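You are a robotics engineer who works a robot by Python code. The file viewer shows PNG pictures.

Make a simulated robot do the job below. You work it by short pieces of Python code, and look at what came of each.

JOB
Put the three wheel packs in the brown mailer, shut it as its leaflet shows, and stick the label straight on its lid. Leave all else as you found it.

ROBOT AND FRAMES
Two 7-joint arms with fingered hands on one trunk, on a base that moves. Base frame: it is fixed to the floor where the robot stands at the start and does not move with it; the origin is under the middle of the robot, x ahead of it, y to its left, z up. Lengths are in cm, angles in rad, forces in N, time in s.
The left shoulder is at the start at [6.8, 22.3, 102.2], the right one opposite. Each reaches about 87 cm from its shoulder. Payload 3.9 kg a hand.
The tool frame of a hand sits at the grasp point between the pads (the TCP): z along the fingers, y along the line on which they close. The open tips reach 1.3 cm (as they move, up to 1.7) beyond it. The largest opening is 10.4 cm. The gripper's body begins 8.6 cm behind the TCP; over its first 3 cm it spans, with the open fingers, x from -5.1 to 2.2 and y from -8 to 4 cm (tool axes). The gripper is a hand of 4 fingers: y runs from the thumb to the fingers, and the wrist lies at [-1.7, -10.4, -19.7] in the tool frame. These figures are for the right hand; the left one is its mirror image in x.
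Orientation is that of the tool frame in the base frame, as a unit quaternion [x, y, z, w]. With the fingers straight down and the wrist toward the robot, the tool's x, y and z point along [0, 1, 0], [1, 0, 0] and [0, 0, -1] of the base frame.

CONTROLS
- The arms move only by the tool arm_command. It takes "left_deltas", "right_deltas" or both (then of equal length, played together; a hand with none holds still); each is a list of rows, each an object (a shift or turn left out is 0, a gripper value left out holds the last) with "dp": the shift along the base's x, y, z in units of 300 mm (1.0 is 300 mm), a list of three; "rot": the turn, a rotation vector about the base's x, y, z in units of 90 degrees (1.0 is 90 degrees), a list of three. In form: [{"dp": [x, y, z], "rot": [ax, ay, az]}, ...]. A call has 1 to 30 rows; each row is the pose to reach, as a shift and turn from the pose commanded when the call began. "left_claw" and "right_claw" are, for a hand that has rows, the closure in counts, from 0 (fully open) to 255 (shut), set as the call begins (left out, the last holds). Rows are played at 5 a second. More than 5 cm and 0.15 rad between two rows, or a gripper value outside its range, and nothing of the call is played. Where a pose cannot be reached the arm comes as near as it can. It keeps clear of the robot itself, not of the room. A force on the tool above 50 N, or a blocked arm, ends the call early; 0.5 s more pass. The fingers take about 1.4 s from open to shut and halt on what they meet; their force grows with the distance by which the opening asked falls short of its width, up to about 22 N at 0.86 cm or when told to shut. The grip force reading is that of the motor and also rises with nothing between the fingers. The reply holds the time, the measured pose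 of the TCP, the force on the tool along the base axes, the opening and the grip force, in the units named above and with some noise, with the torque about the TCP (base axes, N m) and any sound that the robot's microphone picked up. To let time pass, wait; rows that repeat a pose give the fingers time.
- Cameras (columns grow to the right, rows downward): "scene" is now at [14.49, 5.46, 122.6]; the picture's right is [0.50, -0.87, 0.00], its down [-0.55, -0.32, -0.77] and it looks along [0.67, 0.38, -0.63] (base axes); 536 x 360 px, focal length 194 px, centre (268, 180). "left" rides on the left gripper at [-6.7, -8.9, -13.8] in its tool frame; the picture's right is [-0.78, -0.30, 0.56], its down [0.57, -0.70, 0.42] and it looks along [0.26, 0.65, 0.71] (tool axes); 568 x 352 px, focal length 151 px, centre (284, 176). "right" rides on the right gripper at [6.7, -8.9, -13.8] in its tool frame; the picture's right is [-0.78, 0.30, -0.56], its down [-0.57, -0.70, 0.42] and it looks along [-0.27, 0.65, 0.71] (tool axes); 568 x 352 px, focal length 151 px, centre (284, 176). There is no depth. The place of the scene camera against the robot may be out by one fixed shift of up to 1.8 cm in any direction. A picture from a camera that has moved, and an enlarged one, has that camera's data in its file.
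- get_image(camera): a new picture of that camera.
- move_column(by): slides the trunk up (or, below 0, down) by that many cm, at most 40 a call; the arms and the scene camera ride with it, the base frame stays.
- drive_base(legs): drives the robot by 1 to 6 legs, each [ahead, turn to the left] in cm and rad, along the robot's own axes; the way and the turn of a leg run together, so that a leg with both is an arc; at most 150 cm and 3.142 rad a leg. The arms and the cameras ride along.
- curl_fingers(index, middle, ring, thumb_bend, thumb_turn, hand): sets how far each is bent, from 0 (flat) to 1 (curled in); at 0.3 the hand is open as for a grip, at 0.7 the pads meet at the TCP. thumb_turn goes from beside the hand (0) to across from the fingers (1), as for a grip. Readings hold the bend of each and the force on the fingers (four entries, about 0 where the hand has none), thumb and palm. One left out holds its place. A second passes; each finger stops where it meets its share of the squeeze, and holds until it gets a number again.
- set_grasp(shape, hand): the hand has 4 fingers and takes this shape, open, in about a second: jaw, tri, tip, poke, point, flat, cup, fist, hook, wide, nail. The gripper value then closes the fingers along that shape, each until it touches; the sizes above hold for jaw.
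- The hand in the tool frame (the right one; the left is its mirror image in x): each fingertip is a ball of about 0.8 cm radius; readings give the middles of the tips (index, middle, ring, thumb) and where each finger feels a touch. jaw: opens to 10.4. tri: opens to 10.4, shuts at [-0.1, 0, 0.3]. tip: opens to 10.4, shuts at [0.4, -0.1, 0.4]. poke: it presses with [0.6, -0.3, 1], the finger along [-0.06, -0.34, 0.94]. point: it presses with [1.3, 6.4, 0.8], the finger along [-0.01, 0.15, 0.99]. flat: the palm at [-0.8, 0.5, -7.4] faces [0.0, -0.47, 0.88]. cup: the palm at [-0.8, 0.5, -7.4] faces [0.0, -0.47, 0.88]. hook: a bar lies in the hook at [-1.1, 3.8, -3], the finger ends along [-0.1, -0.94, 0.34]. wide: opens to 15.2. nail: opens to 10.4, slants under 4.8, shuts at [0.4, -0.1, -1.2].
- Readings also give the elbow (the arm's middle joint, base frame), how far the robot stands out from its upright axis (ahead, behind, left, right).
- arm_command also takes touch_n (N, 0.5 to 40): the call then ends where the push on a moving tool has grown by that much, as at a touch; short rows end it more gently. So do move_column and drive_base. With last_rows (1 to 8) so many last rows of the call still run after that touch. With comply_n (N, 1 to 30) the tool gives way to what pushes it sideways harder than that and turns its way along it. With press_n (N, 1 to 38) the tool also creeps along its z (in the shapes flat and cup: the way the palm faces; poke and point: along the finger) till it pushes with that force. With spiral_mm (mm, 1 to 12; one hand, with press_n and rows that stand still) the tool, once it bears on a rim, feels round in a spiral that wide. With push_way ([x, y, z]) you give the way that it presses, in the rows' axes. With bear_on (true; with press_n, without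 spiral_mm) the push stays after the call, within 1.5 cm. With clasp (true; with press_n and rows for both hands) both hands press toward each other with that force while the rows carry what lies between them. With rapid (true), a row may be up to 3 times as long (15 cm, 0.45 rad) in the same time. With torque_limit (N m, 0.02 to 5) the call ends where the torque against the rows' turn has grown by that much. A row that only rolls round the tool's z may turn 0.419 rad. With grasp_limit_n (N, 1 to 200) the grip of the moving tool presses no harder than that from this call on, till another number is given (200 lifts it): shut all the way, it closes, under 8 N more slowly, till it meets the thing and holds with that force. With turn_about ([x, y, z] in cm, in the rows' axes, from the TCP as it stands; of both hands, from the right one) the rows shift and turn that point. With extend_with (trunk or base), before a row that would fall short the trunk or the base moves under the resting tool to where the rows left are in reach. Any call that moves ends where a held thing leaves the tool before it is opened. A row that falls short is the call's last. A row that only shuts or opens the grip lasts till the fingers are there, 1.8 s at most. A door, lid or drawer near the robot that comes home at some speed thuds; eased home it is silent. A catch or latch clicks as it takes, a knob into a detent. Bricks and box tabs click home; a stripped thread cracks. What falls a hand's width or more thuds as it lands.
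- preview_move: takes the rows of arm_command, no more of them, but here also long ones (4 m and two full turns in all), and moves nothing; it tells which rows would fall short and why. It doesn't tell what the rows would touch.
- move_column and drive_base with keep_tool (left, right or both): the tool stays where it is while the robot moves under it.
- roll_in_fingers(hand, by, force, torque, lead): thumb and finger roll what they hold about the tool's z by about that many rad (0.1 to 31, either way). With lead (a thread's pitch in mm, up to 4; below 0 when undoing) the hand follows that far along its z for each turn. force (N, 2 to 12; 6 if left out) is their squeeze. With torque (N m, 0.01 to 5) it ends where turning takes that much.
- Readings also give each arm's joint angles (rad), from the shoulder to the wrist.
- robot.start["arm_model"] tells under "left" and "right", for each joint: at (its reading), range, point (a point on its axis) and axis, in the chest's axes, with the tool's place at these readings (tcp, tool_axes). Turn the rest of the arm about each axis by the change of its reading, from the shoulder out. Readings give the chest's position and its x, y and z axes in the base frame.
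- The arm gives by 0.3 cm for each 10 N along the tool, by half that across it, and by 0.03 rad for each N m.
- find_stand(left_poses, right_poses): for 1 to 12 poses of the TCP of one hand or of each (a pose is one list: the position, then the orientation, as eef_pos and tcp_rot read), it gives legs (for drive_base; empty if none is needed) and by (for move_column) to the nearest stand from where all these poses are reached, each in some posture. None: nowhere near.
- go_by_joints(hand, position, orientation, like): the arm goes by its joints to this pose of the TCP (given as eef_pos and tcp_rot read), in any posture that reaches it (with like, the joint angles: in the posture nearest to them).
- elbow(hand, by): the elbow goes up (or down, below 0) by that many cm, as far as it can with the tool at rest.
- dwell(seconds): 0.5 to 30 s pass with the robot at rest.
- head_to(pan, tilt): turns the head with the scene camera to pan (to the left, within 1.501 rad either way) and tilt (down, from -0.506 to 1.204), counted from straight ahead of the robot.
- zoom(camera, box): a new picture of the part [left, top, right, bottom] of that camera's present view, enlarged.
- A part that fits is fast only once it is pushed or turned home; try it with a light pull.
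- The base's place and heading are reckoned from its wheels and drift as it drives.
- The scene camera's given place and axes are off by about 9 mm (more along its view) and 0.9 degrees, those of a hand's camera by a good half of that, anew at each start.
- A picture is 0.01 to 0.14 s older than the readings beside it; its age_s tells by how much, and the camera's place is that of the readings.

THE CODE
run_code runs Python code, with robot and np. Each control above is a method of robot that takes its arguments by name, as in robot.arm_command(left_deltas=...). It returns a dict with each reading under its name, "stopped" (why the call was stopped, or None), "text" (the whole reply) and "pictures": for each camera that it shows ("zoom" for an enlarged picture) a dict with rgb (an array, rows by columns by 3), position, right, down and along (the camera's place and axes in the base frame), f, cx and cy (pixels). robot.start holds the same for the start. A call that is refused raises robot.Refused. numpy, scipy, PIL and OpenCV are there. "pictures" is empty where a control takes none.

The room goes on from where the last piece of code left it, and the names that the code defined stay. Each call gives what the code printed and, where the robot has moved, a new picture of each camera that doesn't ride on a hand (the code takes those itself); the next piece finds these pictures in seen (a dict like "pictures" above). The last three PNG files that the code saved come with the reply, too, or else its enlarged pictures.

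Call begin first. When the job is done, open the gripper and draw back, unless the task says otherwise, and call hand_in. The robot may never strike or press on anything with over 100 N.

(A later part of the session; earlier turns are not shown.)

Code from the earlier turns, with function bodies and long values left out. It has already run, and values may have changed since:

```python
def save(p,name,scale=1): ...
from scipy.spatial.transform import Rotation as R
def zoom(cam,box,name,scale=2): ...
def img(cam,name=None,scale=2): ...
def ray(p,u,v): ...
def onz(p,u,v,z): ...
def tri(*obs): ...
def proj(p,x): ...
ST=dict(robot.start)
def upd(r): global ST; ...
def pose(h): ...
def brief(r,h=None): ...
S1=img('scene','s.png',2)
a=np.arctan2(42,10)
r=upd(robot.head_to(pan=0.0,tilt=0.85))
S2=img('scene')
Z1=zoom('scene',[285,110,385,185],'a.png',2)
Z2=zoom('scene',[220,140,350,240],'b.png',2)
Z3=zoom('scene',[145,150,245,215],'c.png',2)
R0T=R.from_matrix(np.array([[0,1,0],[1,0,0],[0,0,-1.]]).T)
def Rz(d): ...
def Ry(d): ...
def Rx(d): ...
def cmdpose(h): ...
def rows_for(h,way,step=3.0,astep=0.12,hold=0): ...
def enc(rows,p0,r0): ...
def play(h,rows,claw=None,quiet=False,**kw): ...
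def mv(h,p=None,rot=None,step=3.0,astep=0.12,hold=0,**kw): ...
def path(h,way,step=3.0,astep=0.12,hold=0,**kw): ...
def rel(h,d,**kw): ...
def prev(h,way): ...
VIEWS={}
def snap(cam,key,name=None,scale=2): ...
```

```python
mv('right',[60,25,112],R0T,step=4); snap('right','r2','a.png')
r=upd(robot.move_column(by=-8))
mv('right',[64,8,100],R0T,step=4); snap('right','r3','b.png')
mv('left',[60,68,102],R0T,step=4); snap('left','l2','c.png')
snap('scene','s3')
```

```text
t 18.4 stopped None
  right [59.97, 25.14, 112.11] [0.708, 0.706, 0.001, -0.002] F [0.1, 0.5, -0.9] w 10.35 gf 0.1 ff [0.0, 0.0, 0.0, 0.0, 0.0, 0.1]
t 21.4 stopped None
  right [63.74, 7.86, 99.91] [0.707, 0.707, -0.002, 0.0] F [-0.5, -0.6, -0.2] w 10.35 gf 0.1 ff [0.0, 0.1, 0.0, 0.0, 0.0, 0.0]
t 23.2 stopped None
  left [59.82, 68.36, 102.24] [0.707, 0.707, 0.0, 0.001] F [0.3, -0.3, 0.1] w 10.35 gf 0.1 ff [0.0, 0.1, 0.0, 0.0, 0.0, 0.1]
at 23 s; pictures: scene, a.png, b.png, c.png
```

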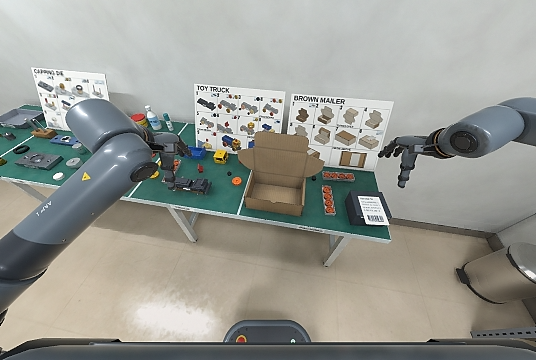

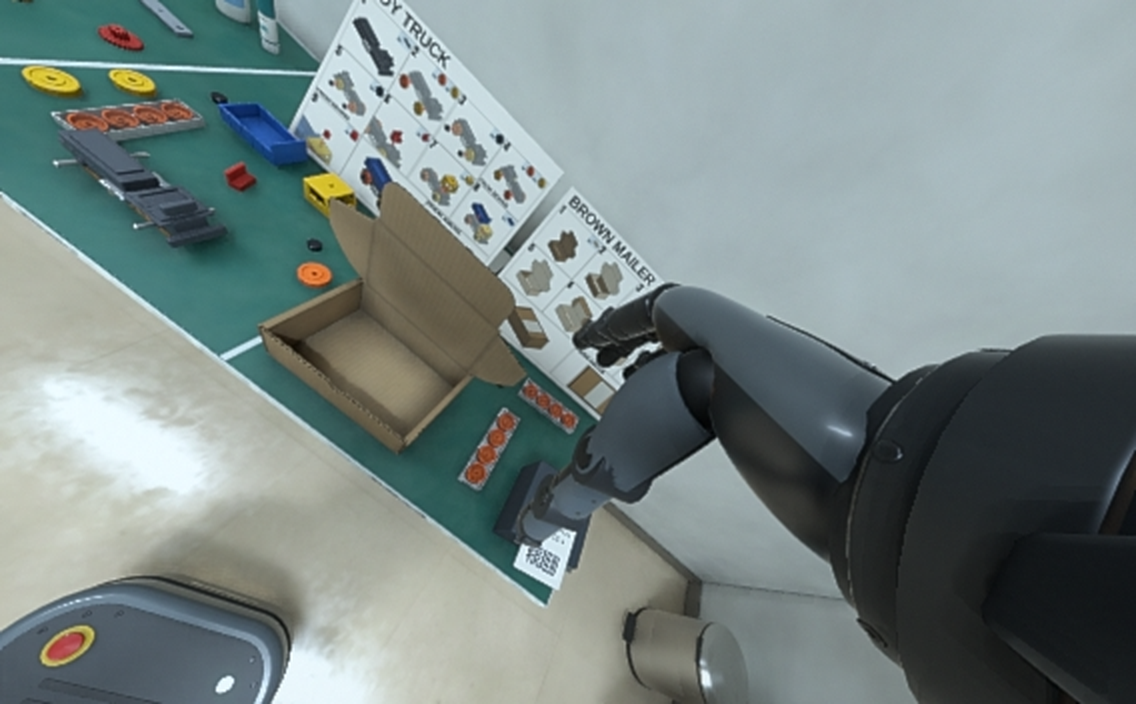

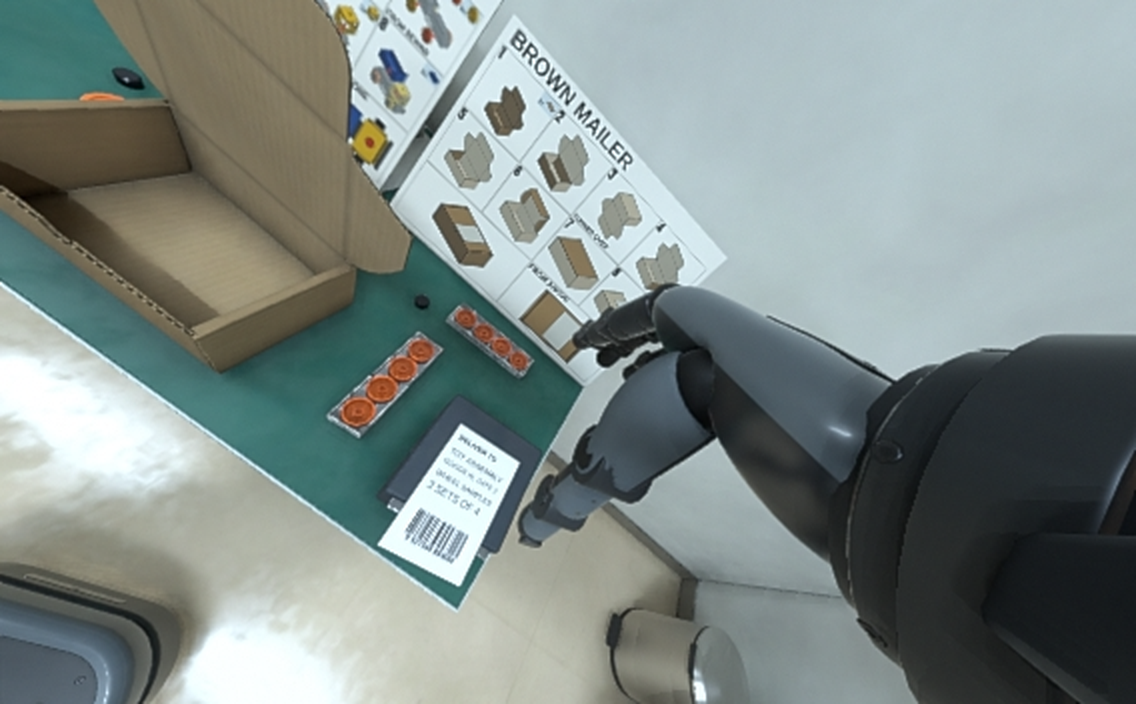

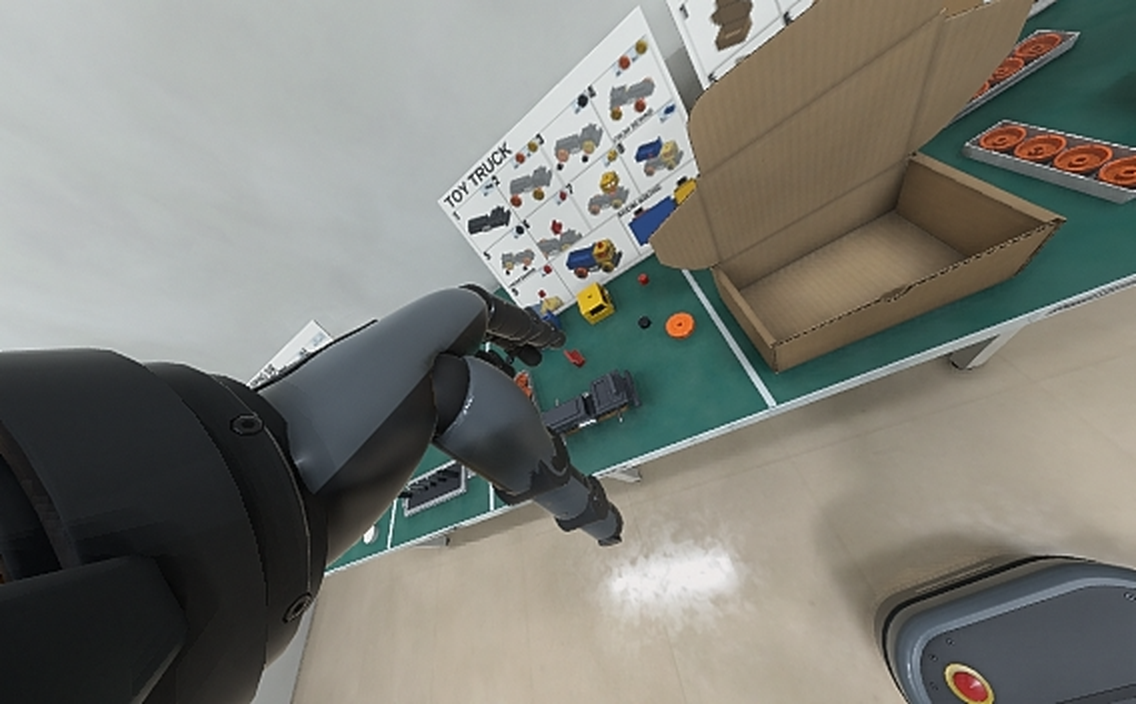

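```python
prev('right',[([66,22,104],Rz(60)*R0T),([66,22,104],Rz(90)*R0T),([62,10,104],Rz(-40)*R0T)])
prev('left',[([66,78,104],Rz(-50)*R0T),([70,80,100],Rz(-90)*R0T),([62,70,104],Rz(40)*R0T)])
print(ST['right_joint angles'],ST['left_joint angles'])
```

```text
right hand would fall short: row 1, 2, 3 (row 1: joint 7 at its end (1 is at the shoulder); short by 11.1 cm and 0.803 rad; another posture of the arm reaches the last pose; with extend_with the robot looks for a place from which the rows are in reach)
right fingertips at the last pose, as now bent (base frame): [[67.8, 7.2, 103.6], [66.4, 5.3, 103.5], [64.8, 3.5, 103.9], [57.9, 13.9, 103.7]]
every row is in reach
left fingertips at the last pose, as now bent (base frame): [[67.5, 72.5, 103.5], [66.1, 74.3, 103.4], [64.6, 76.1, 103.8], [57.6, 65.8, 103.7]]
[1.04, 1.857, -1.253, 1.929, -1.676, 0.679, -2.635] [0.173, 0.956, -0.197, 2.417, 0.656, -1.571, 0.789]
at 23 s; pictures: scene
```

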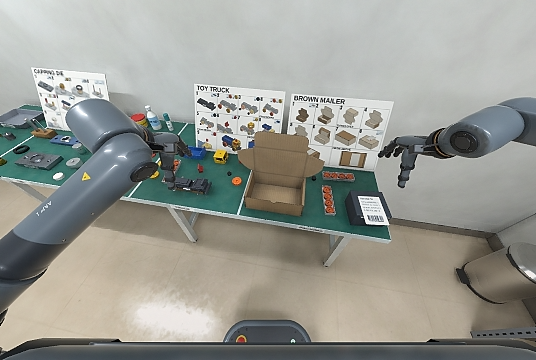

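```python
AM=robot.start['arm_model']
def fk(h,q,full=False):
    m=AM[h]; Rt=np.eye(3); t=np.zeros(3); pts=[]
    for i in range(7):
        a=np.array(m['axis'][i]); a=a/np.linalg.norm(a); c=np.array(m['point'][i])
        pts.append(Rt@c+t)
        Ri=R.from_rotvec(a*(q[i]-m['at'][i])).as_matrix()
        t=Rt@(c-Ri@c)+t; Rt=Rt@Ri
    p=Rt@np.array(m['tcp'])+t; A=Rt@np.array(m['tool_axes']).T
    C=np.array(ST['chest axes']).T; o=np.array(ST['chest position'])
    if full: return C@p+o,R.from_matrix(C@A),np.array([C@x+o for x in pts])
    return C@p+o,R.from_matrix(C@A)
for h in('left','right'):
    p,r_=fk(h,ST[h+'_joint angles']); print(p,r_.as_quat(),pose(h)[0])
import itertools
ql=np.array(ST['left_joint angles']); pl,_=fk('left',ql)
for s in itertools.product([1,-1],repeat=4):
    q=ql*np.array([1,1,s[0],1,s[1],s[2],s[3]]); p,r_=fk('right',q)
    if abs(p[2]-pl[2])<1: print(s,p,r_.as_quat())
from scipy.optimize import least_squares
def ik(h,p,rot,q0,w=0.02):
    lo,hi=np.array(AM[h]['range']).T
    q0=np.clip(q0,lo+1e-3,hi-1e-3)
    def f(q):
        a,b=fk(h,q); return np.r_[a-p,20*(b*rot.inv()).as_rotvec(),w*(q-q0)]
    s=least_squares(f,q0,bounds=(lo,hi)); return s.x,np.linalg.norm(s.fun[:6])
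```

```text
[ 59.86738305  68.33557461 102.29706926] [ 7.06866355e-01  7.07346465e-01 -2.46872213e-04  9.35140133e-04] [ 59.82  68.36 102.24]
[ 63.58234683   7.96670119 100.02999681] [ 0.70720777  0.70700156 -0.00206648  0.00130304] [63.57  8.02 99.94]
(1, 1, 1, 1) [ 60.61415818  19.24868415 102.29685931] [ 6.96260411e-01  7.17788700e-01  9.03576415e-04 -8.27678752e-05]
at 23 s; pictures: none, as the robot has not moved
```

```python
mv('right',[52,0,115],R0T,step=4)
r=upd(robot.go_by_joints(hand='right',position=[55,10,112],orientation=R0T.as_quat().tolist(),like=[0.3,0.95,-0.2,2.3,0.65,-1.5,0.75])); brief(r,'right'); print(ST['right_joint angles'])
prev('right',[([66,22,104],Rz(60)*R0T),([66,22,104],Rz(90)*R0T),([62,10,104],Rz(-40)*R0T)])
```

```text
t 27.1 stopped None
  right [54.14, 1.44, 111.86] [0.708, 0.706, 0.001, 0.003] F [-0.6, -0.1, 1.0] w 10.35 gf 0.0 ff [0.0, 0.0, 0.0, 0.2, 0.1, 0.0]
  >> right hand out of reach, approached as far as the arm can: row 5 (row 5: joint 7 at its end (1 is at the shoulder); short by 0.3 cm and 0.0 rad)
t 32.7 stopped None
  right [55.03, 10.13, 111.99] [0.707, 0.707, 0.001, -0.001] F [0.4, 0.0, 0.2] w 10.36 gf 0.1 ff [0.0, 0.0, 0.0, 0.0, 0.0, 0.0]
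[-0.154, 1.222, 0.496, 2.51, 1.183, -1.566, 0.703]
every row is in reach
right fingertips at the last pose, as now bent (base frame): [[67.3, 7.0, 103.7], [65.9, 5.2, 103.6], [64.3, 3.3, 104.0], [57.4, 13.7, 103.9]]
at 33 s; pictures: scene
```

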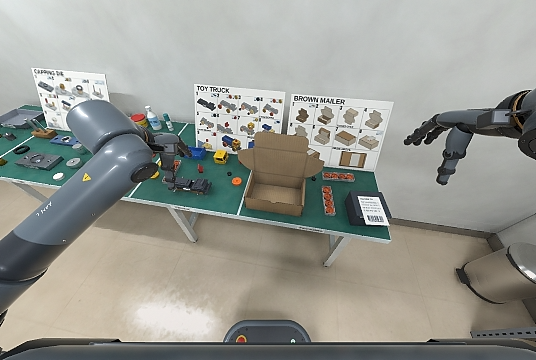

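```python
mv('right',[66,22,106],Rz(50)*R0T,step=4); snap('right','r4')
mv('right',[72,22,98],Rz(90)*R0T,step=4); snap('right','r5','a.png')
mv('right',[58,14,100],Rz(-30)*R0T,step=4); snap('right','r6')
mv('right',[62,12,100],R0T,step=4)
mv('left',[66,78,104],Rz(-50)*R0T,step=4); snap('left','l3')
mv('left',[78,86,96],Rz(-90)*R0T,step=4); snap('left','l4','b.png')
mv('left',[70,100,98],R0T,step=4); snap('left','l5','c.png')
```

```text
t 34.8 stopped None
  right [65.93, 21.82, 105.98] [0.341, 0.94, 0.0, -0.002] F [-0.1, 0.5, 0.8] w 10.36 gf 0.1 ff [0.0, 0.0, 0.0, 0.0, 0.0, 0.0]
t 36.6 stopped None
  right [71.89, 21.97, 98.18] [0.001, 1.0, 0.002, 0.005] F [-0.9, -0.1, -0.9] w 10.36 gf 0.1 ff [0.0, 0.0, 0.1, 0.0, 0.0, 0.1]
t 40.6 stopped None
  right [58.31, 14.14, 100.05] [0.866, 0.5, 0.0, -0.001] F [0.7, -0.4, -0.2] w 10.36 gf 0.1 ff [0.0, 0.0, 0.1, 0.1, 0.1, 0.1]
t 42.0 stopped None
  right [61.96, 11.93, 99.91] [0.706, 0.708, 0.002, -0.001] F [0.7, 0.1, -0.4] w 10.36 gf 0.1 ff [0.0, 0.0, 0.1, 0.0, 0.0, 0.1]
t 44.0 stopped None
  left [66.02, 77.77, 104.04] [0.941, 0.34, 0.0, 0.001] F [0.2, 0.9, -0.9] w 10.35 gf 0.0 ff [0.1, 0.1, 0.0, 0.0, 0.0, 0.0]
t 45.9 stopped None
  left [75.82, 84.44, 97.5] [0.998, 0.063, 0.002, -0.001] F [-0.7, 0.1, 0.2] w 10.35 gf 0.0 ff [0.0, 0.0, 0.0, 0.0, 0.0, 0.1]
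  >> left hand out of reach, approached as far as the arm can: row 6 (row 6: the arm is stretched; short by 3.1 cm and 0.122 rad)
t 49.1 stopped None
  left [70.02, 99.89, 97.91] [0.707, 0.707, -0.002, 0.0] F [-0.9, 0.2, -0.3] w 10.35 gf 0.0 ff [0.1, 0.1, 0.1, 0.0, 0.0, 0.0]
at 49 s; pictures: scene, a.png, b.png, c.png
```

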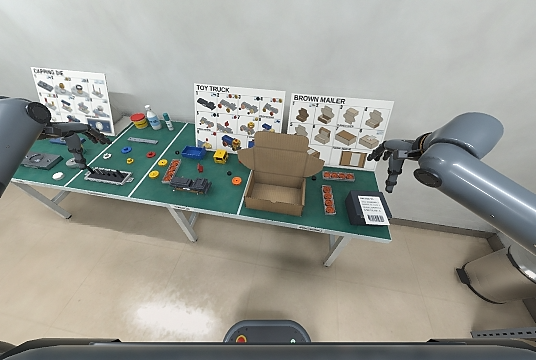

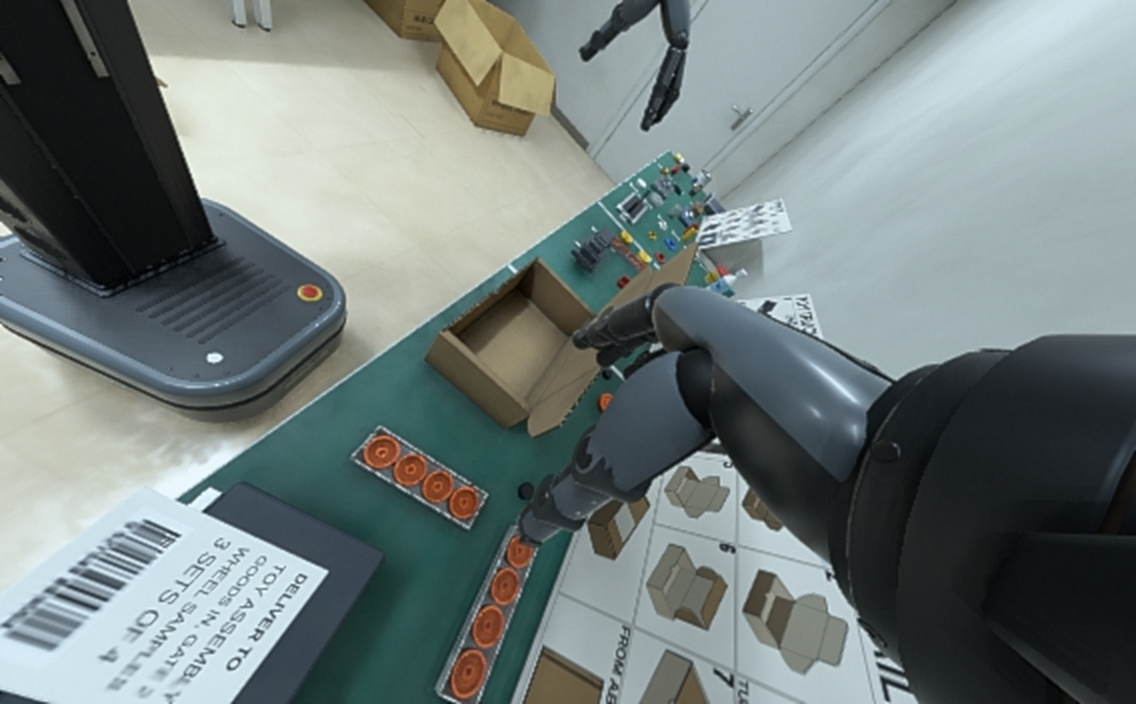

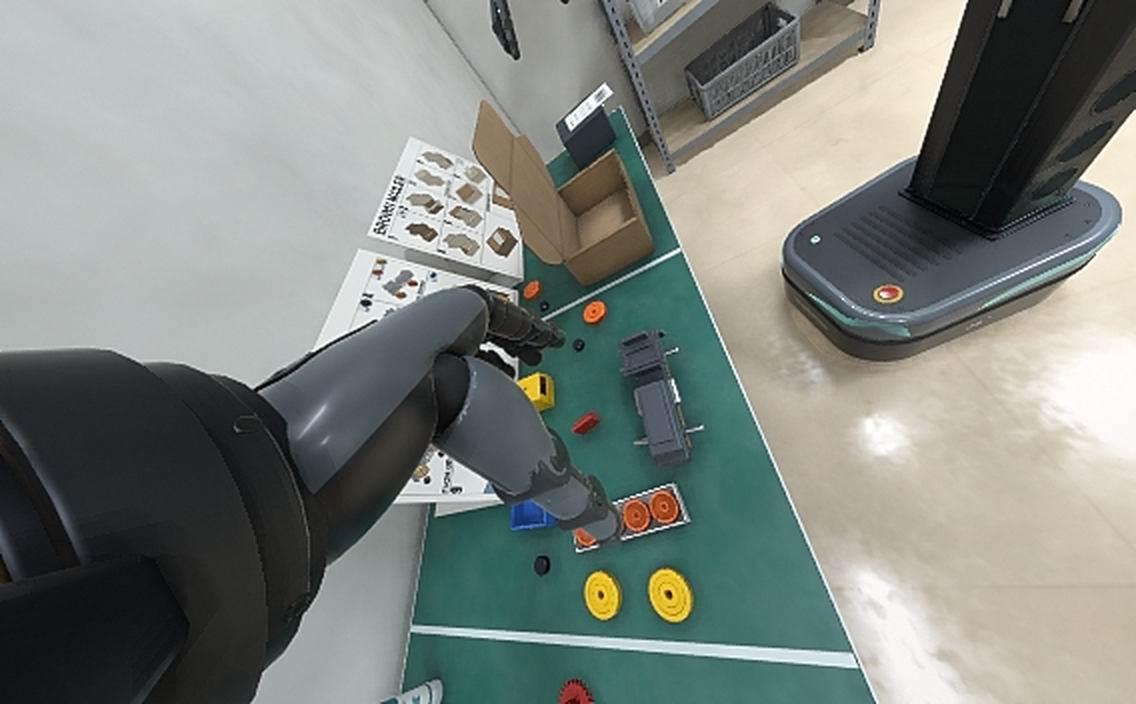

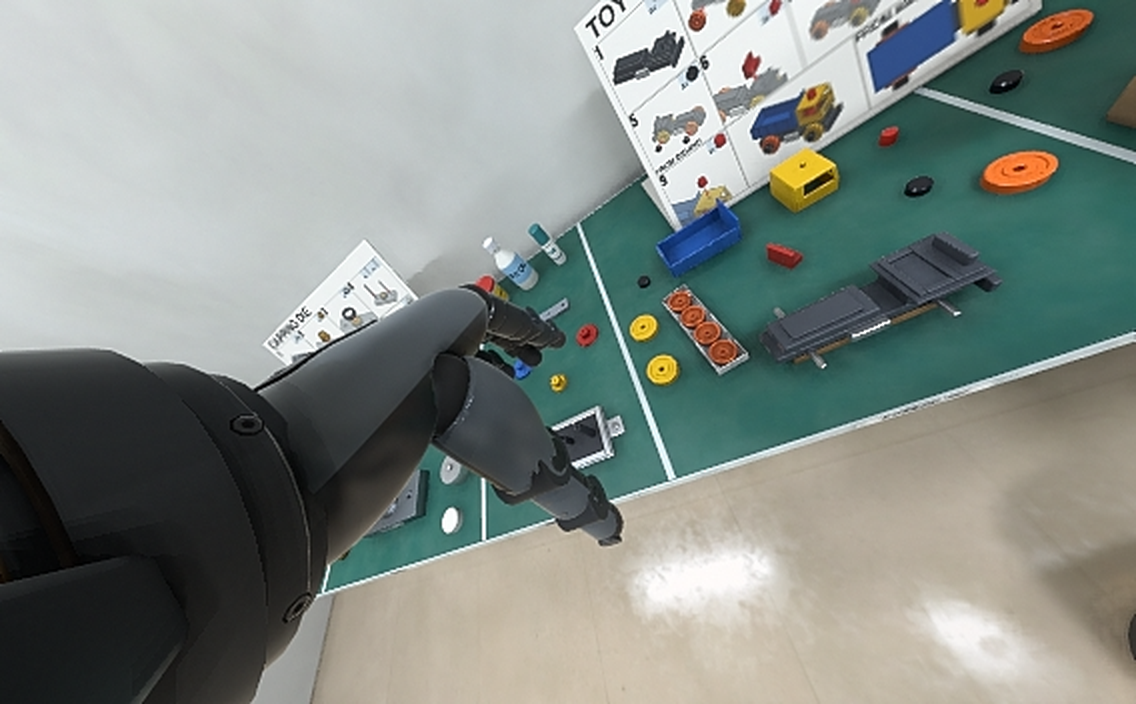

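```python
VIEWS['Z1']=Z1;VIEWS['Z2']=Z2;VIEWS['Z3']=Z3;VIEWS['s2']=S2
save(VIEWS['r4'],'a.png',2);save(VIEWS['r6'],'b.png',2);save(VIEWS['l3'],'c.png',2)
```

```text
at 49 s; pictures: a.png, b.png, c.png
```

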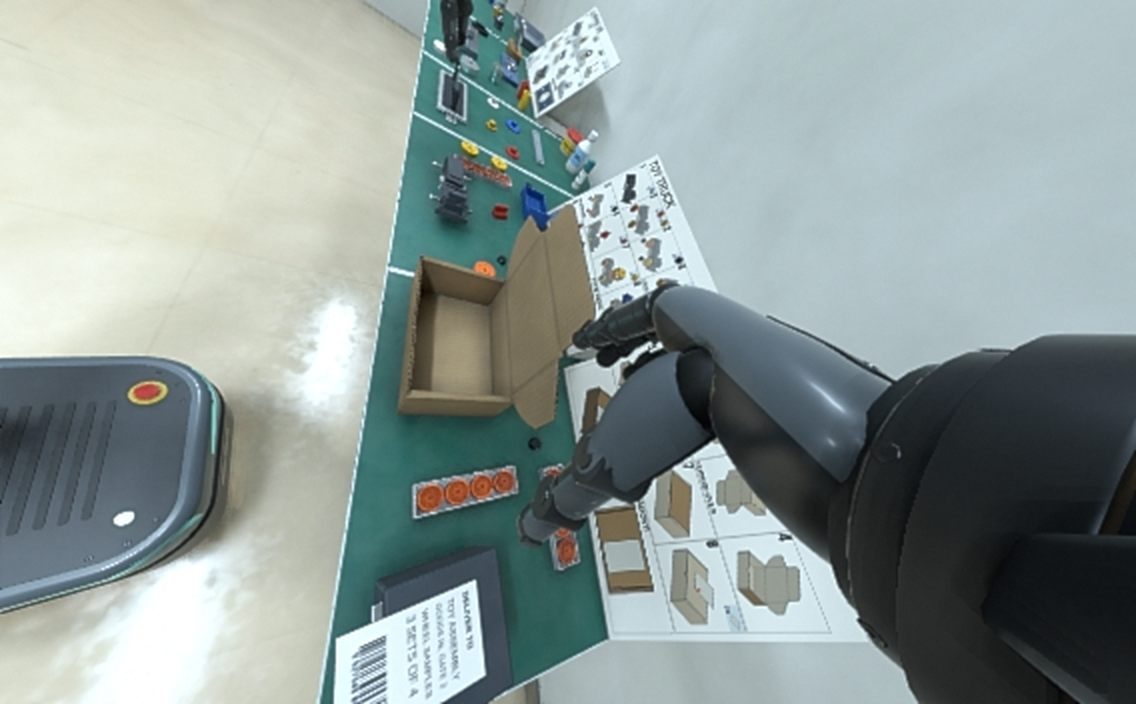

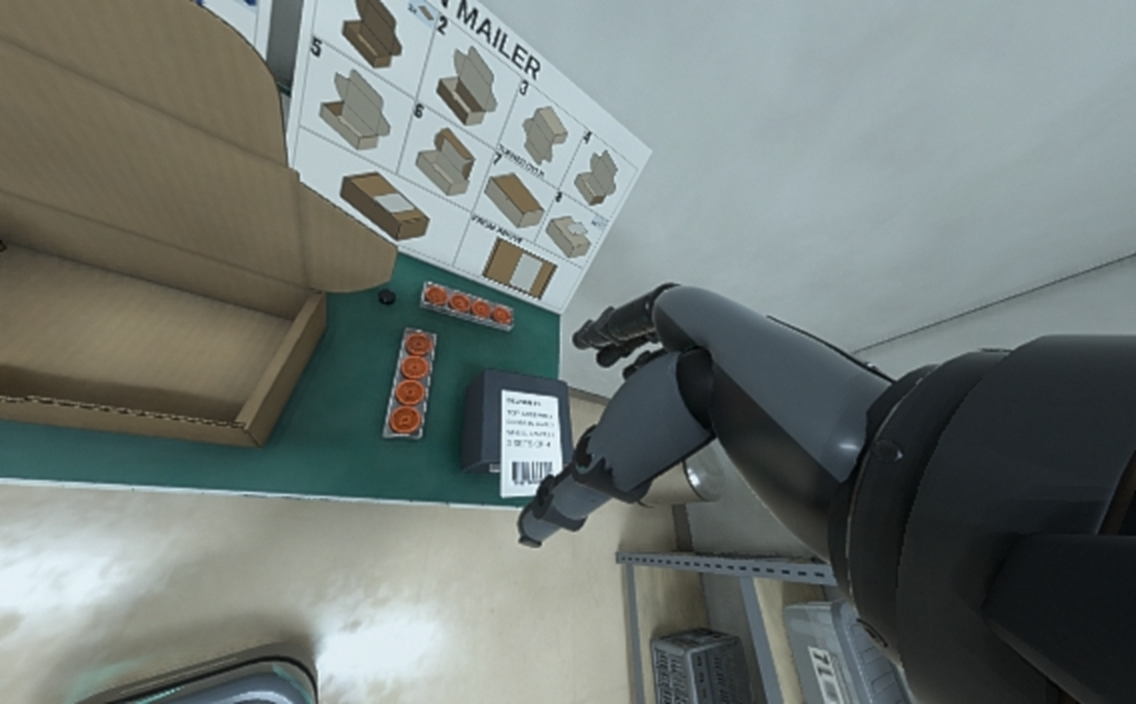

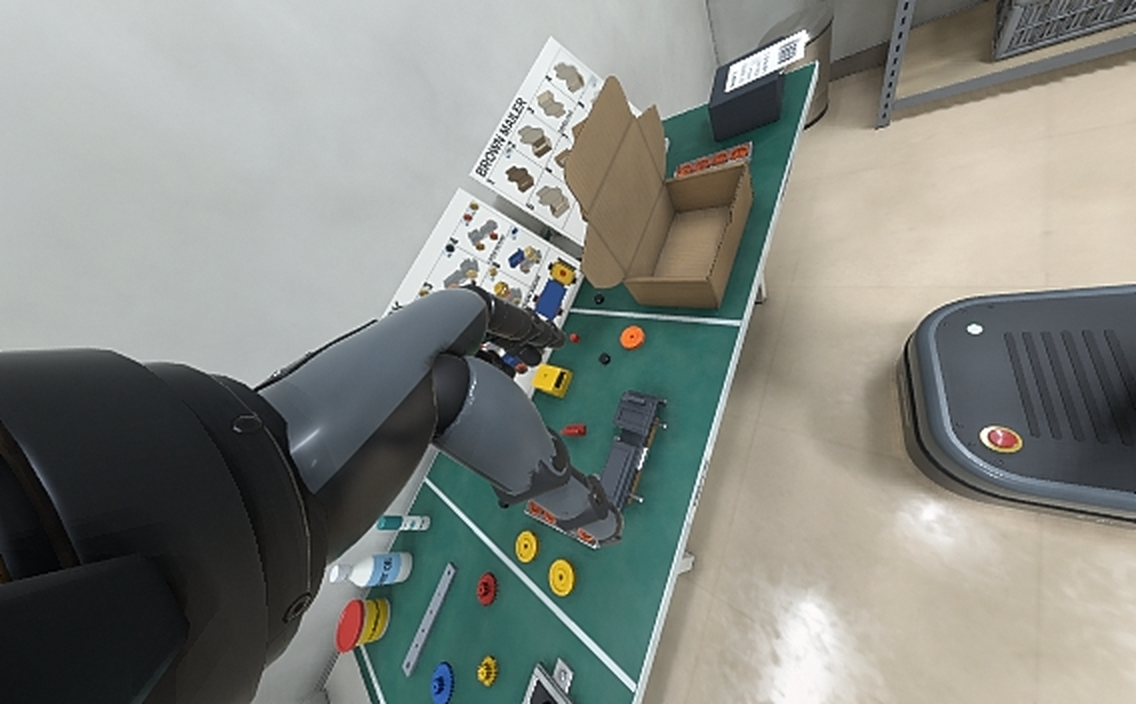

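```python
OBS={
'OW':dict(r1=(416,409),r2=(314,274),l1=(773,282),l2=(680,325),l3=(632,337),l4=(595,313),l5=(1018,172),Z2=(203,376),Z3=(1005,464)),
'K1':dict(r1=(412,379),r2=(314,245),r3=(128,78),r4=(502,260),l1=(738,283),l2=(645,323),l3=(605,359),l4=(579,345),l5=(919,186),Z2=(152,320),Z3=(929,382)),
'K2':dict(r3=(422,302),r4=(534,443),r5=(526,491),r6=(387,297),Z2=(722,357)),
'K3':dict(r1=(330,249),r2=(219,98),l1=(604,320),l4=(542,565),l5=(644,282),Z3=(403,161)),
'K4':dict(l3=(599,299),l4=(544,306),l5=(1006,82)),
'Y1':dict(r1=(271,251),r2=(132,82),r4=(499,163),l1=(600,350),l3=(526,546),l4=(602,595),l5=(644,328),Z3=(262,275)),
'Y2':dict(r1=(219,268),r2=(51,80),r4=(470,149),l1=(608,375),l3=(562,578),l4=(670,595),l5=(662,370),Z3=(178,396)),
'A1':dict(r2=(475,474),r3=(358,411),r4=(430,497),r5=(381,452),r6=(405,419),Z2=(825,575)),
'A4':dict(r2=(507,421),r3=(422,350),r4=(504,481),r5=(463,502),r6=(419,344),l2=(1003,138),l1=(1043,131),Z2=(807,434)),
'B1':dict(r3=(465,318),r6=(436,295),r2=(531,390),Z2=(811,331)),
'B4':dict(r3=(519,361),r6=(502,315),r2=(568,420),r4=(566,551),r5=(468,673),l2=(1038,46),Z2=(962,343)),
'C1':dict(r1=(247,304),l4=(664,507),l5=(722,352),Z3=(312,438)),
'C4':dict(r1=(304,274),l5=(681,300),Z3=(388,271),r2=(177,112)),
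'LabFL':dict(r3=(462,424),r4=(474,580),r5=(328,572),r6=(502,390)),
'LabNL':dict(r3=(378,544),r4=(336,638),r5=(146,487),r6=(501,497),r2=(514,565)),
'LabFR':dict(r3=(519,463),r4=(486,676),r6=(558,397)),
'LabNR':dict(r3=(461,586),r2=(558,590),r1=(628,694)),
'TabNR':dict(r3=(457,610),r2=(546,605),l3=(818,62)),
'MTL':dict(r3=(515,15),r2=(571,187),l3=(471,175),Z1=(104,6)),
'MTR':dict(r3=(727,258),r6=(652,151),l3=(552,37),l4=(411,138),Z1=(1019,85)),
'TTL':dict(r1=(469,150),r4=(657,155),l1=(560,184),l2=(438,203),l5=(574,29)),
'TTR':dict(r2=(564,175),l1=(753,27),l2=(639,6),l3=(459,188),l4=(359,249)),
'BoxFLb':dict(l1=(866,310),l2=(778,373),l3=(718,308),l4=(655,254),Z2=(264,561)),
'BoxFRb':dict(r2=(397,453),r3=(220,372),r6=(260,447),Z2=(633,620)),
'BoxFLt':dict(r1=(393,492),r2=(259,326),r4=(421,256),r5=(539,258),Z2=(253,491)),
'BoxFRt':dict(r3=(190,328),r4=(399,403),r5=(441,331),l1=(1093,186),l2=(1066,220),l3=(749,164),l4=(615,149),Z2=(651,552)),
}
def camof(k): return 'right' if k[0]=='r' else 'left' if k[0]=='l' else 'scene'
CAL={c:np.zeros(6) for c in('left','right','scene')}
def cor(p,c,cal=None):
    x=(cal or CAL)[c]; M=np.array([p['right'],p['down'],p['along']]).T
    M2=M@R.from_rotvec(x[3:]).as_matrix()
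    return dict(position=np.array(p['position'])+M@x[:3],right=M2[:,0],down=M2[:,1],along=M2[:,2],f=p['f'],cx=p['cx'],cy=p['cy'],rgb=p['rgb'])
names=list(OBS)
X0=np.array([tri(*[(VIEWS[k],u/2,v/2) for k,(u,v) in OBS[n].items()])[0] for n in names])
def resid(z,show=False):
    cal={'left':z[:6],'right':z[6:12],'scene':z[12:18]}; X=z[18:].reshape(-1,3); out=[]
    cams={k:cor(VIEWS[k],camof(k),cal) for k in VIEWS}
    for n,x in zip(names,X):
        for k,(u,v) in OBS[n].items():
            e=(proj(cams[k],x)-np.array([u,v])/2)/(0.5 if k[0]!='Z' else 1.5); out+=list(e)
            if show and np.linalg.norm(e)>2: print(n,k,e.round(1))
    for i,(sp,sr) in enumerate([(0.4,0.008),(0.4,0.008),(1.2,0.012)]):
        out+=list(z[6*i:6*i+3]/sp)+list(z[6*i+3:6*i+6]/sr)
    return np.array(out)
s=least_squares(resid,np.r_[np.zeros(18),X0.ravel()],loss='soft_l1',x_scale='jac')
resid(s.x,True); print('rms',np.sqrt(np.mean(s.fun**2)))
CAL={'left':s.x[:6],'right':s.x[6:12],'scene':s.x[12:18]}
np.set_printoptions(suppress=True,precision=3,linewidth=150)
print(CAL); PT=dict(zip(names,s.x[18:].reshape(-1,3)))
for n in names: print(n,PT[n].round(2))
```

```text
A4 l1 [1.9 0.6]
BoxFLb l4 [ 0.1 -2.2]
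BoxFLt r1 [ 3.3 -3.2]
BoxFRt r3 [0.4 8.6]
BoxFRt r4 [ 7.7 -8.4]
BoxFRt l3 [-0.5 -2.9]
rms 1.090794661450666
{'left': array([ 0.09 , -0.136, -0.163, -0.002,  0.008,  0.006]), 'right': array([-0.512, -0.045, -0.351,  0.008,  0.001, -0.007]), 'scene': array([-0.682,  2.602, -0.173, -0.007,  0.006, -0.006])}
OW [78.25 57.87 75.21]
K1 [82.91 61.83 74.9 ]
K2 [80.96 23.89 74.81]
K3 [96.2  89.56 75.07]
K4 [87.54 48.61 74.92]
Y1 [88.47 93.76 75.35]
Y2 [81.13 95.   75.29]
A1 [64.39 20.16 75.48]
A4 [74.31 19.54 75.66]
B1 [82.52 18.01 75.67]
B4 [81.78  7.96 75.67]
C1 [78.55 87.99 75.72]
C4 [88.32 87.55 75.76]
LabFL [66.45 11.05 82.  ]
LabNL [55.09 11.55 81.77]
LabFR [65.95  3.63 82.64]
LabNR [54.81  3.8  81.75]
TabNR [53.03  0.6  74.59]
MTL [106.05  34.77 100.86]
MTR [100.54  -6.64 100.91]
TTL [114.06  78.74 100.93]
TTR [108.    37.37 100.82]
BoxFLb [65.28 52.59 74.21]
BoxFRb [61.82 31.62 74.45]
BoxFLt [65.14 52.9  81.81]
BoxFRt [61.6  31.63 82.  ]
at 49 s; pictures: none, as the robot has not moved
```

```python
def zs(cam,key,box,name=None,scale=2):
    r=robot.zoom(camera=cam,box=[int(b) for b in box]); p=r['pictures']['zoom']; p['cam']=cam; VIEWS[key]=p
    if name: save(p,name,scale)
    return p
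def C(k):
    p=VIEWS[k]; return cor(p,p.get('cam') or camof(k))
def T(**obs): return tri(*[(C(k),u/2,v/2) for k,(u,v) in obs.items()])
def OZ(k,u,v,z): return onz(C(k),u/2,v/2,z).round(2)
def look(cam,key,x,half,name=None,scale=2):
    p=img(cam); c=proj(cor(p,cam),x); H,W=p['rgb'].shape[:2]
    hw=half; hh=half*H/W
    cx=np.clip(c[0],hw,W-hw); cy=np.clip(c[1],hh,H-hh)
    return zs(cam,key,[cx-hw,cy-hh,cx+hw,cy+hh],name,scale)
mv('right',[60,22,104],Rz(20)*R0T,step=4)
mv('left',[62,68,104],Rz(-35)*R0T,step=4)
look('right','rb1',[73,41,86],115,'a.png')
look('left','lb1',[73,41,86],115,'b.png')
look('scene','sb1',[73,41,86],65,'c.png')
```

```text
t 50.2 stopped None
  right [60.33, 22.24, 104.03] [0.575, 0.818, -0.003, 0.001] F [-0.6, 0.2, 0.3] w 10.36 gf 0.1 ff [0.1, 0.0, 0.0, 0.0, 0.0, 0.0]
t 52.6 stopped None
  left [62.04, 68.2, 104.14] [0.885, 0.465, 0.002, 0.0] F [-0.3, 0.4, 0.5] w 10.35 gf 0.2 ff [0.0, 0.0, 0.1, 0.1, 0.0, 0.1]
at 53 s; pictures: scene, a.png, b.png, c.png
```

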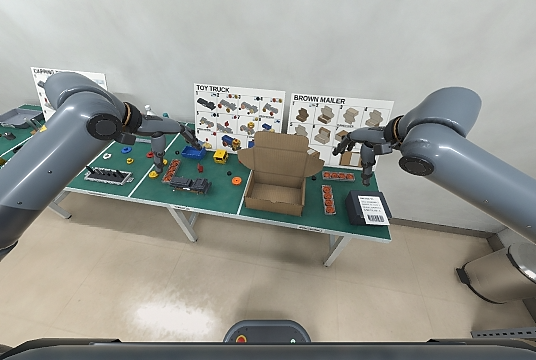

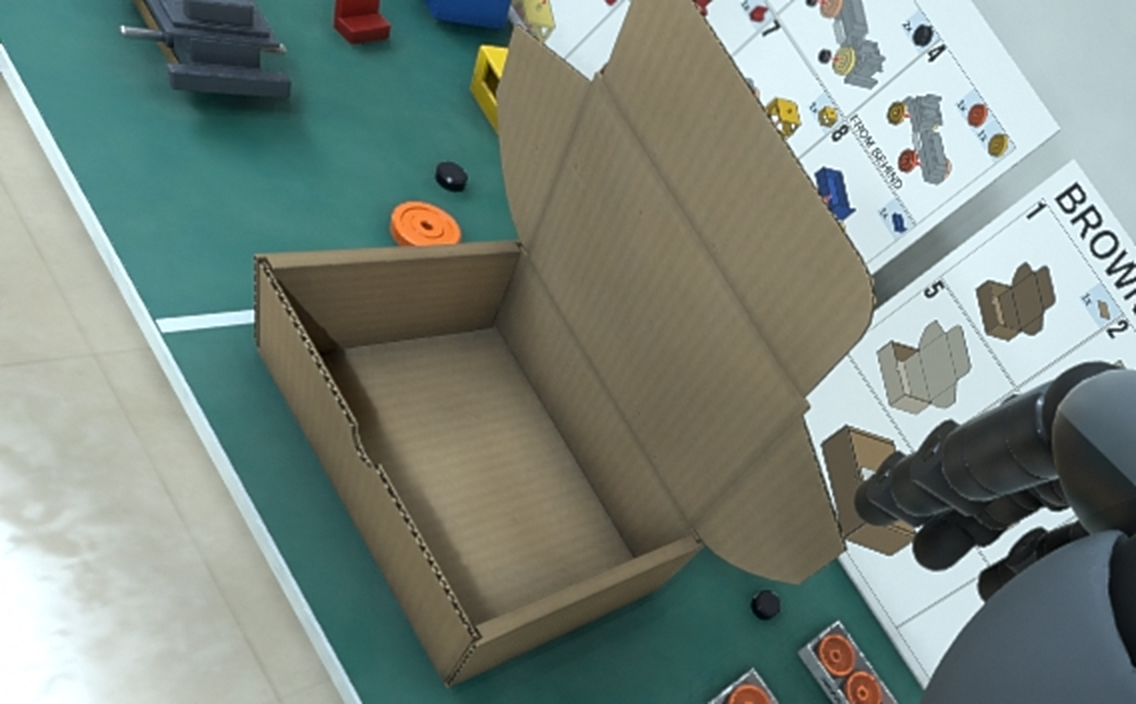

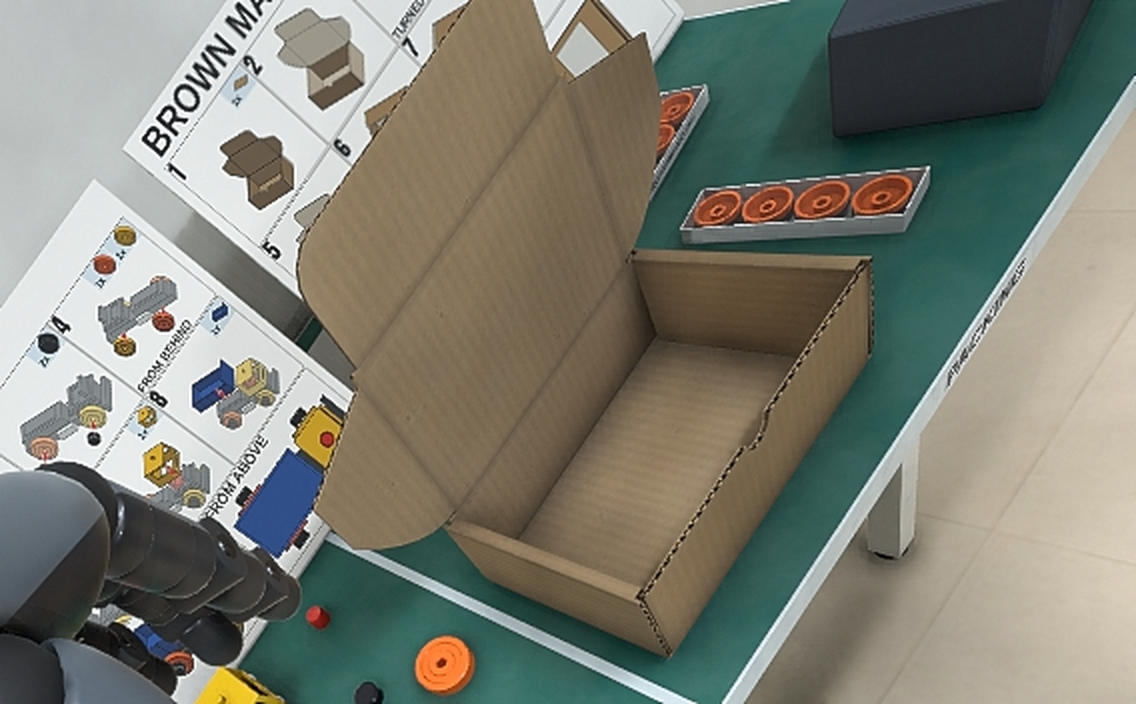

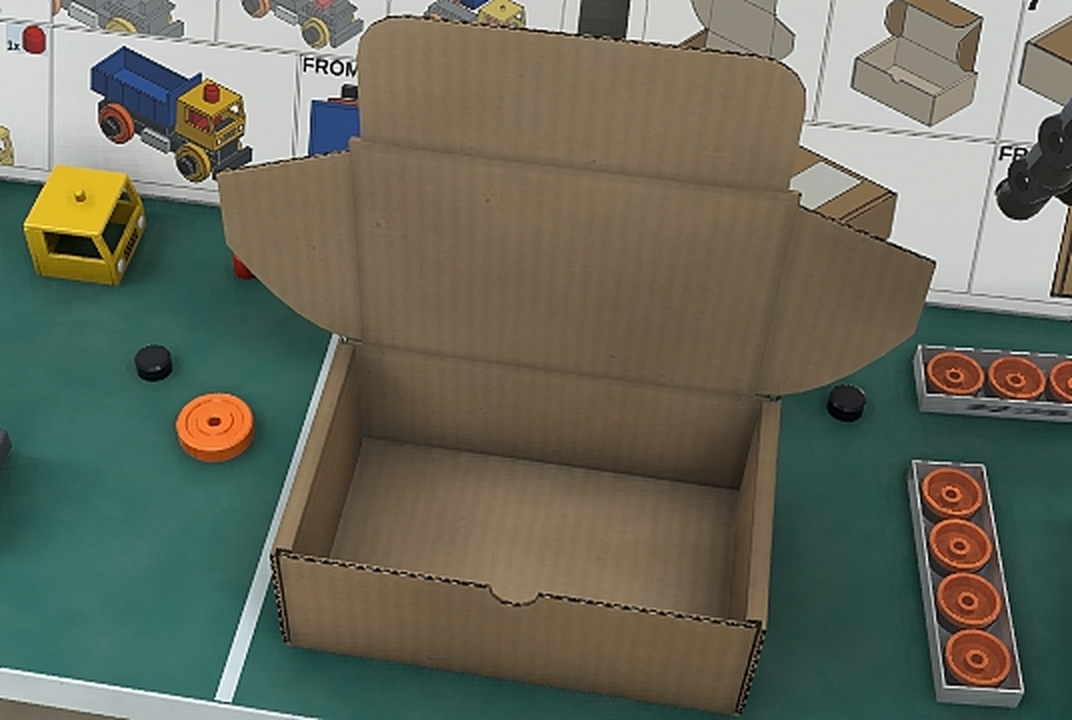

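```python
Q={
'FLt':dict(rb1=(255,255),lb1=(636,600),sb1=(272,548)),
'FRt':dict(rb1=(473,646),lb1=(873,257),sb1=(768,625)),
'FLb':dict(rb1=(259,346),lb1=(670,658),sb1=(287,644)),
'FRb':dict(rb1=(448,686),lb1=(872,352),sb1=(740,715)),
'BLt':dict(rb1=(517,240),lb1=(445,527),sb1=(338,343)),
'BRt':dict(rb1=(700,547),lb1=(636,250),sb1=(780,401)),
'BLin':dict(rb1=(497,327),sb1=(363,436),l2=(748,286)),
'BRin':dict(lb1=(657,338),sb1=(741,489)),
'hingeL':dict(rb1=(526,249),lb1=(457,512),sb1=(359,342)),
'hingeR':dict(rb1=(692,531),lb1=(630,262),sb1=(759,396)),
'lidTL':dict(rb1=(601,71),lb1=(356,371),sb1=(358,138)),
'lidTR':dict(rb1=(803,399),lb1=(561,77),sb1=(790,190)),
'wingLtip':dict(rb1=(516,24),lb1=(314,510),sb1=(218,173)),
'wingRtip':dict(rb1=(843,552),lb1=(645,33),sb1=(936,262)),
'wingL2':dict(rb1=(497,95),lb1=(343,545),sb1=(226,244)),
'wingR2':dict(rb1=(797,584),lb1=(660,92),sb1=(915,333)),
'notchL':dict(rb1=(355,425),lb1=(743,449),sb1=(489,585)),
'notchR':dict(rb1=(379,467),lb1=(766,412),sb1=(539,592)),
}
BP={}
for n,o in Q.items():
    x,e=T(**o); BP[n]=x; print(n,x,e)
u=BP['FLt']-BP['FRt']+BP['BLt']-BP['BRt']+BP['FLb']-BP['FRb']; u[2]=0; u/=np.linalg.norm(u); print(u,np.degrees(np.arctan2(-u[0],u[1])))
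v=np.array([u[1],-u[0],0]); O=(BP['FLt']+BP['FRt'])/2; O[2]=0
for n,x in BP.items(): print(n,np.round([(x-O)@v,(x-O)@u,x[2]],2))
print(O)
```

```text
FLt [65.13 52.97 82.14] [0.17 0.12 0.07]
FRt [61.51 31.42 82.04] [0.1  0.08 0.16]
FLb [65.1  52.93 74.65] [0.12 0.03 0.12]
FRb [61.61 31.49 74.76] [0.06 0.04 0.09]
BLt [78.2  50.95 81.94] [0.07 0.09 0.16]
BRt [74.76 29.3  81.84] [0.02 0.05 0.03]
BLin [75.86 48.84 77.58] [0.51 0.91 0.51]
BRin [74.63 30.27 74.95] [0.07 0.07]
hingeL [77.82 49.9  82.34] [0.19 0.1  0.11]
hingeR [74.82 30.33 82.  ] [0.05 0.09 0.04]
lidTL [77.87 49.44 95.1 ] [0.2  0.13 0.15]
lidTR [74.91 30.95 95.01] [0.06 0.05 0.05]
wingLtip [78.96 55.98 91.97] [0.07 0.06 0.09]
wingRtip [73.93 24.24 91.89] [0.02 0.03 0.04]
wingL2 [79.25 56.06 87.7 ] [0.21 0.49 0.29]
wingR2 [73.59 24.32 88.19] [0.09 0.32 0.23]
notchL [63.66 43.35 81.76] [0.05 0.06 0.07]
notchR [63.34 41.08 81.73] [0.02 0.01 0.02]
[0.161 0.987 0.   ] -9.269606389315465
FLt [ 0.05 10.93 82.14]
FRt [ -0.05 -10.93  82.04]
FLb [ 0.03 10.88 74.65]
FRb [  0.04 -10.84  74.76]
BLt [13.28 11.04 81.94]
BRt [ 13.37 -10.88  81.84]
BLin [11.31  8.58 77.58]
BRin [13.08 -9.95 74.95]
hingeL [13.07  9.94 82.34]
hingeR [13.26 -9.86 82.  ]
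lidTL [13.19  9.49 95.1 ]
lidTR [13.25 -9.23 95.01]
wingLtip [13.22 16.12 91.97]
wingRtip [ 13.36 -16.01  91.89]
wingL2 [13.49 16.25 87.7 ]
wingR2 [ 13.02 -15.99  88.19]
notchL [ 0.15  1.19 81.76]
notchR [ 0.2  -1.1  81.73]
[63.32  42.195  0.   ]
at 53 s; pictures: none, as the robot has not moved
```

```python
BO=O.copy(); BU=u.copy(); BV=v.copy(); BYAW=-9.27
def B(vv,uu,z): return BO+BV*vv+BU*uu+np.array([0,0,z])
def toB(x): x=np.array(x,float); return np.round([(x-BO)@BV,(x-BO)@BU,x[2]],2)
def claw(h,c,n=2,**kw):
    p,r_=pose(h); return play(h,[(p,r_)]*n,claw=c,**kw)
look('right','rp1',[72,14,76],75,'a.png')
look('scene','sp1',[70,12,77],42,'b.png')
mv('right',[52,38,112],Rz(90)*R0T,step=4,claw=120); print(ST['right_fingertips'],ST['right_bend'])
look('scene','sh1',[52,33,118],130,'c.png')
```

```text
t 55.2 stopped None
  right [51.49, 38.08, 112.03] [-0.003, 1.0, -0.003, 0.0] F [0.1, -0.3, 0.8] w 5.5 gf 0.0 ff [0.0, 0.0, 0.1, 0.0, 0.0, 0.0]
[[0.98, 3.48, 0.39], [-1.12, 3.53, 0.42], [-3.28, 3.59, -0.01], [0.01, -3.61, 0.25]] [0.49, 0.49, 0.48, 0.48, 1.0]
at 55 s; pictures: scene, a.png, b.png, c.png
```

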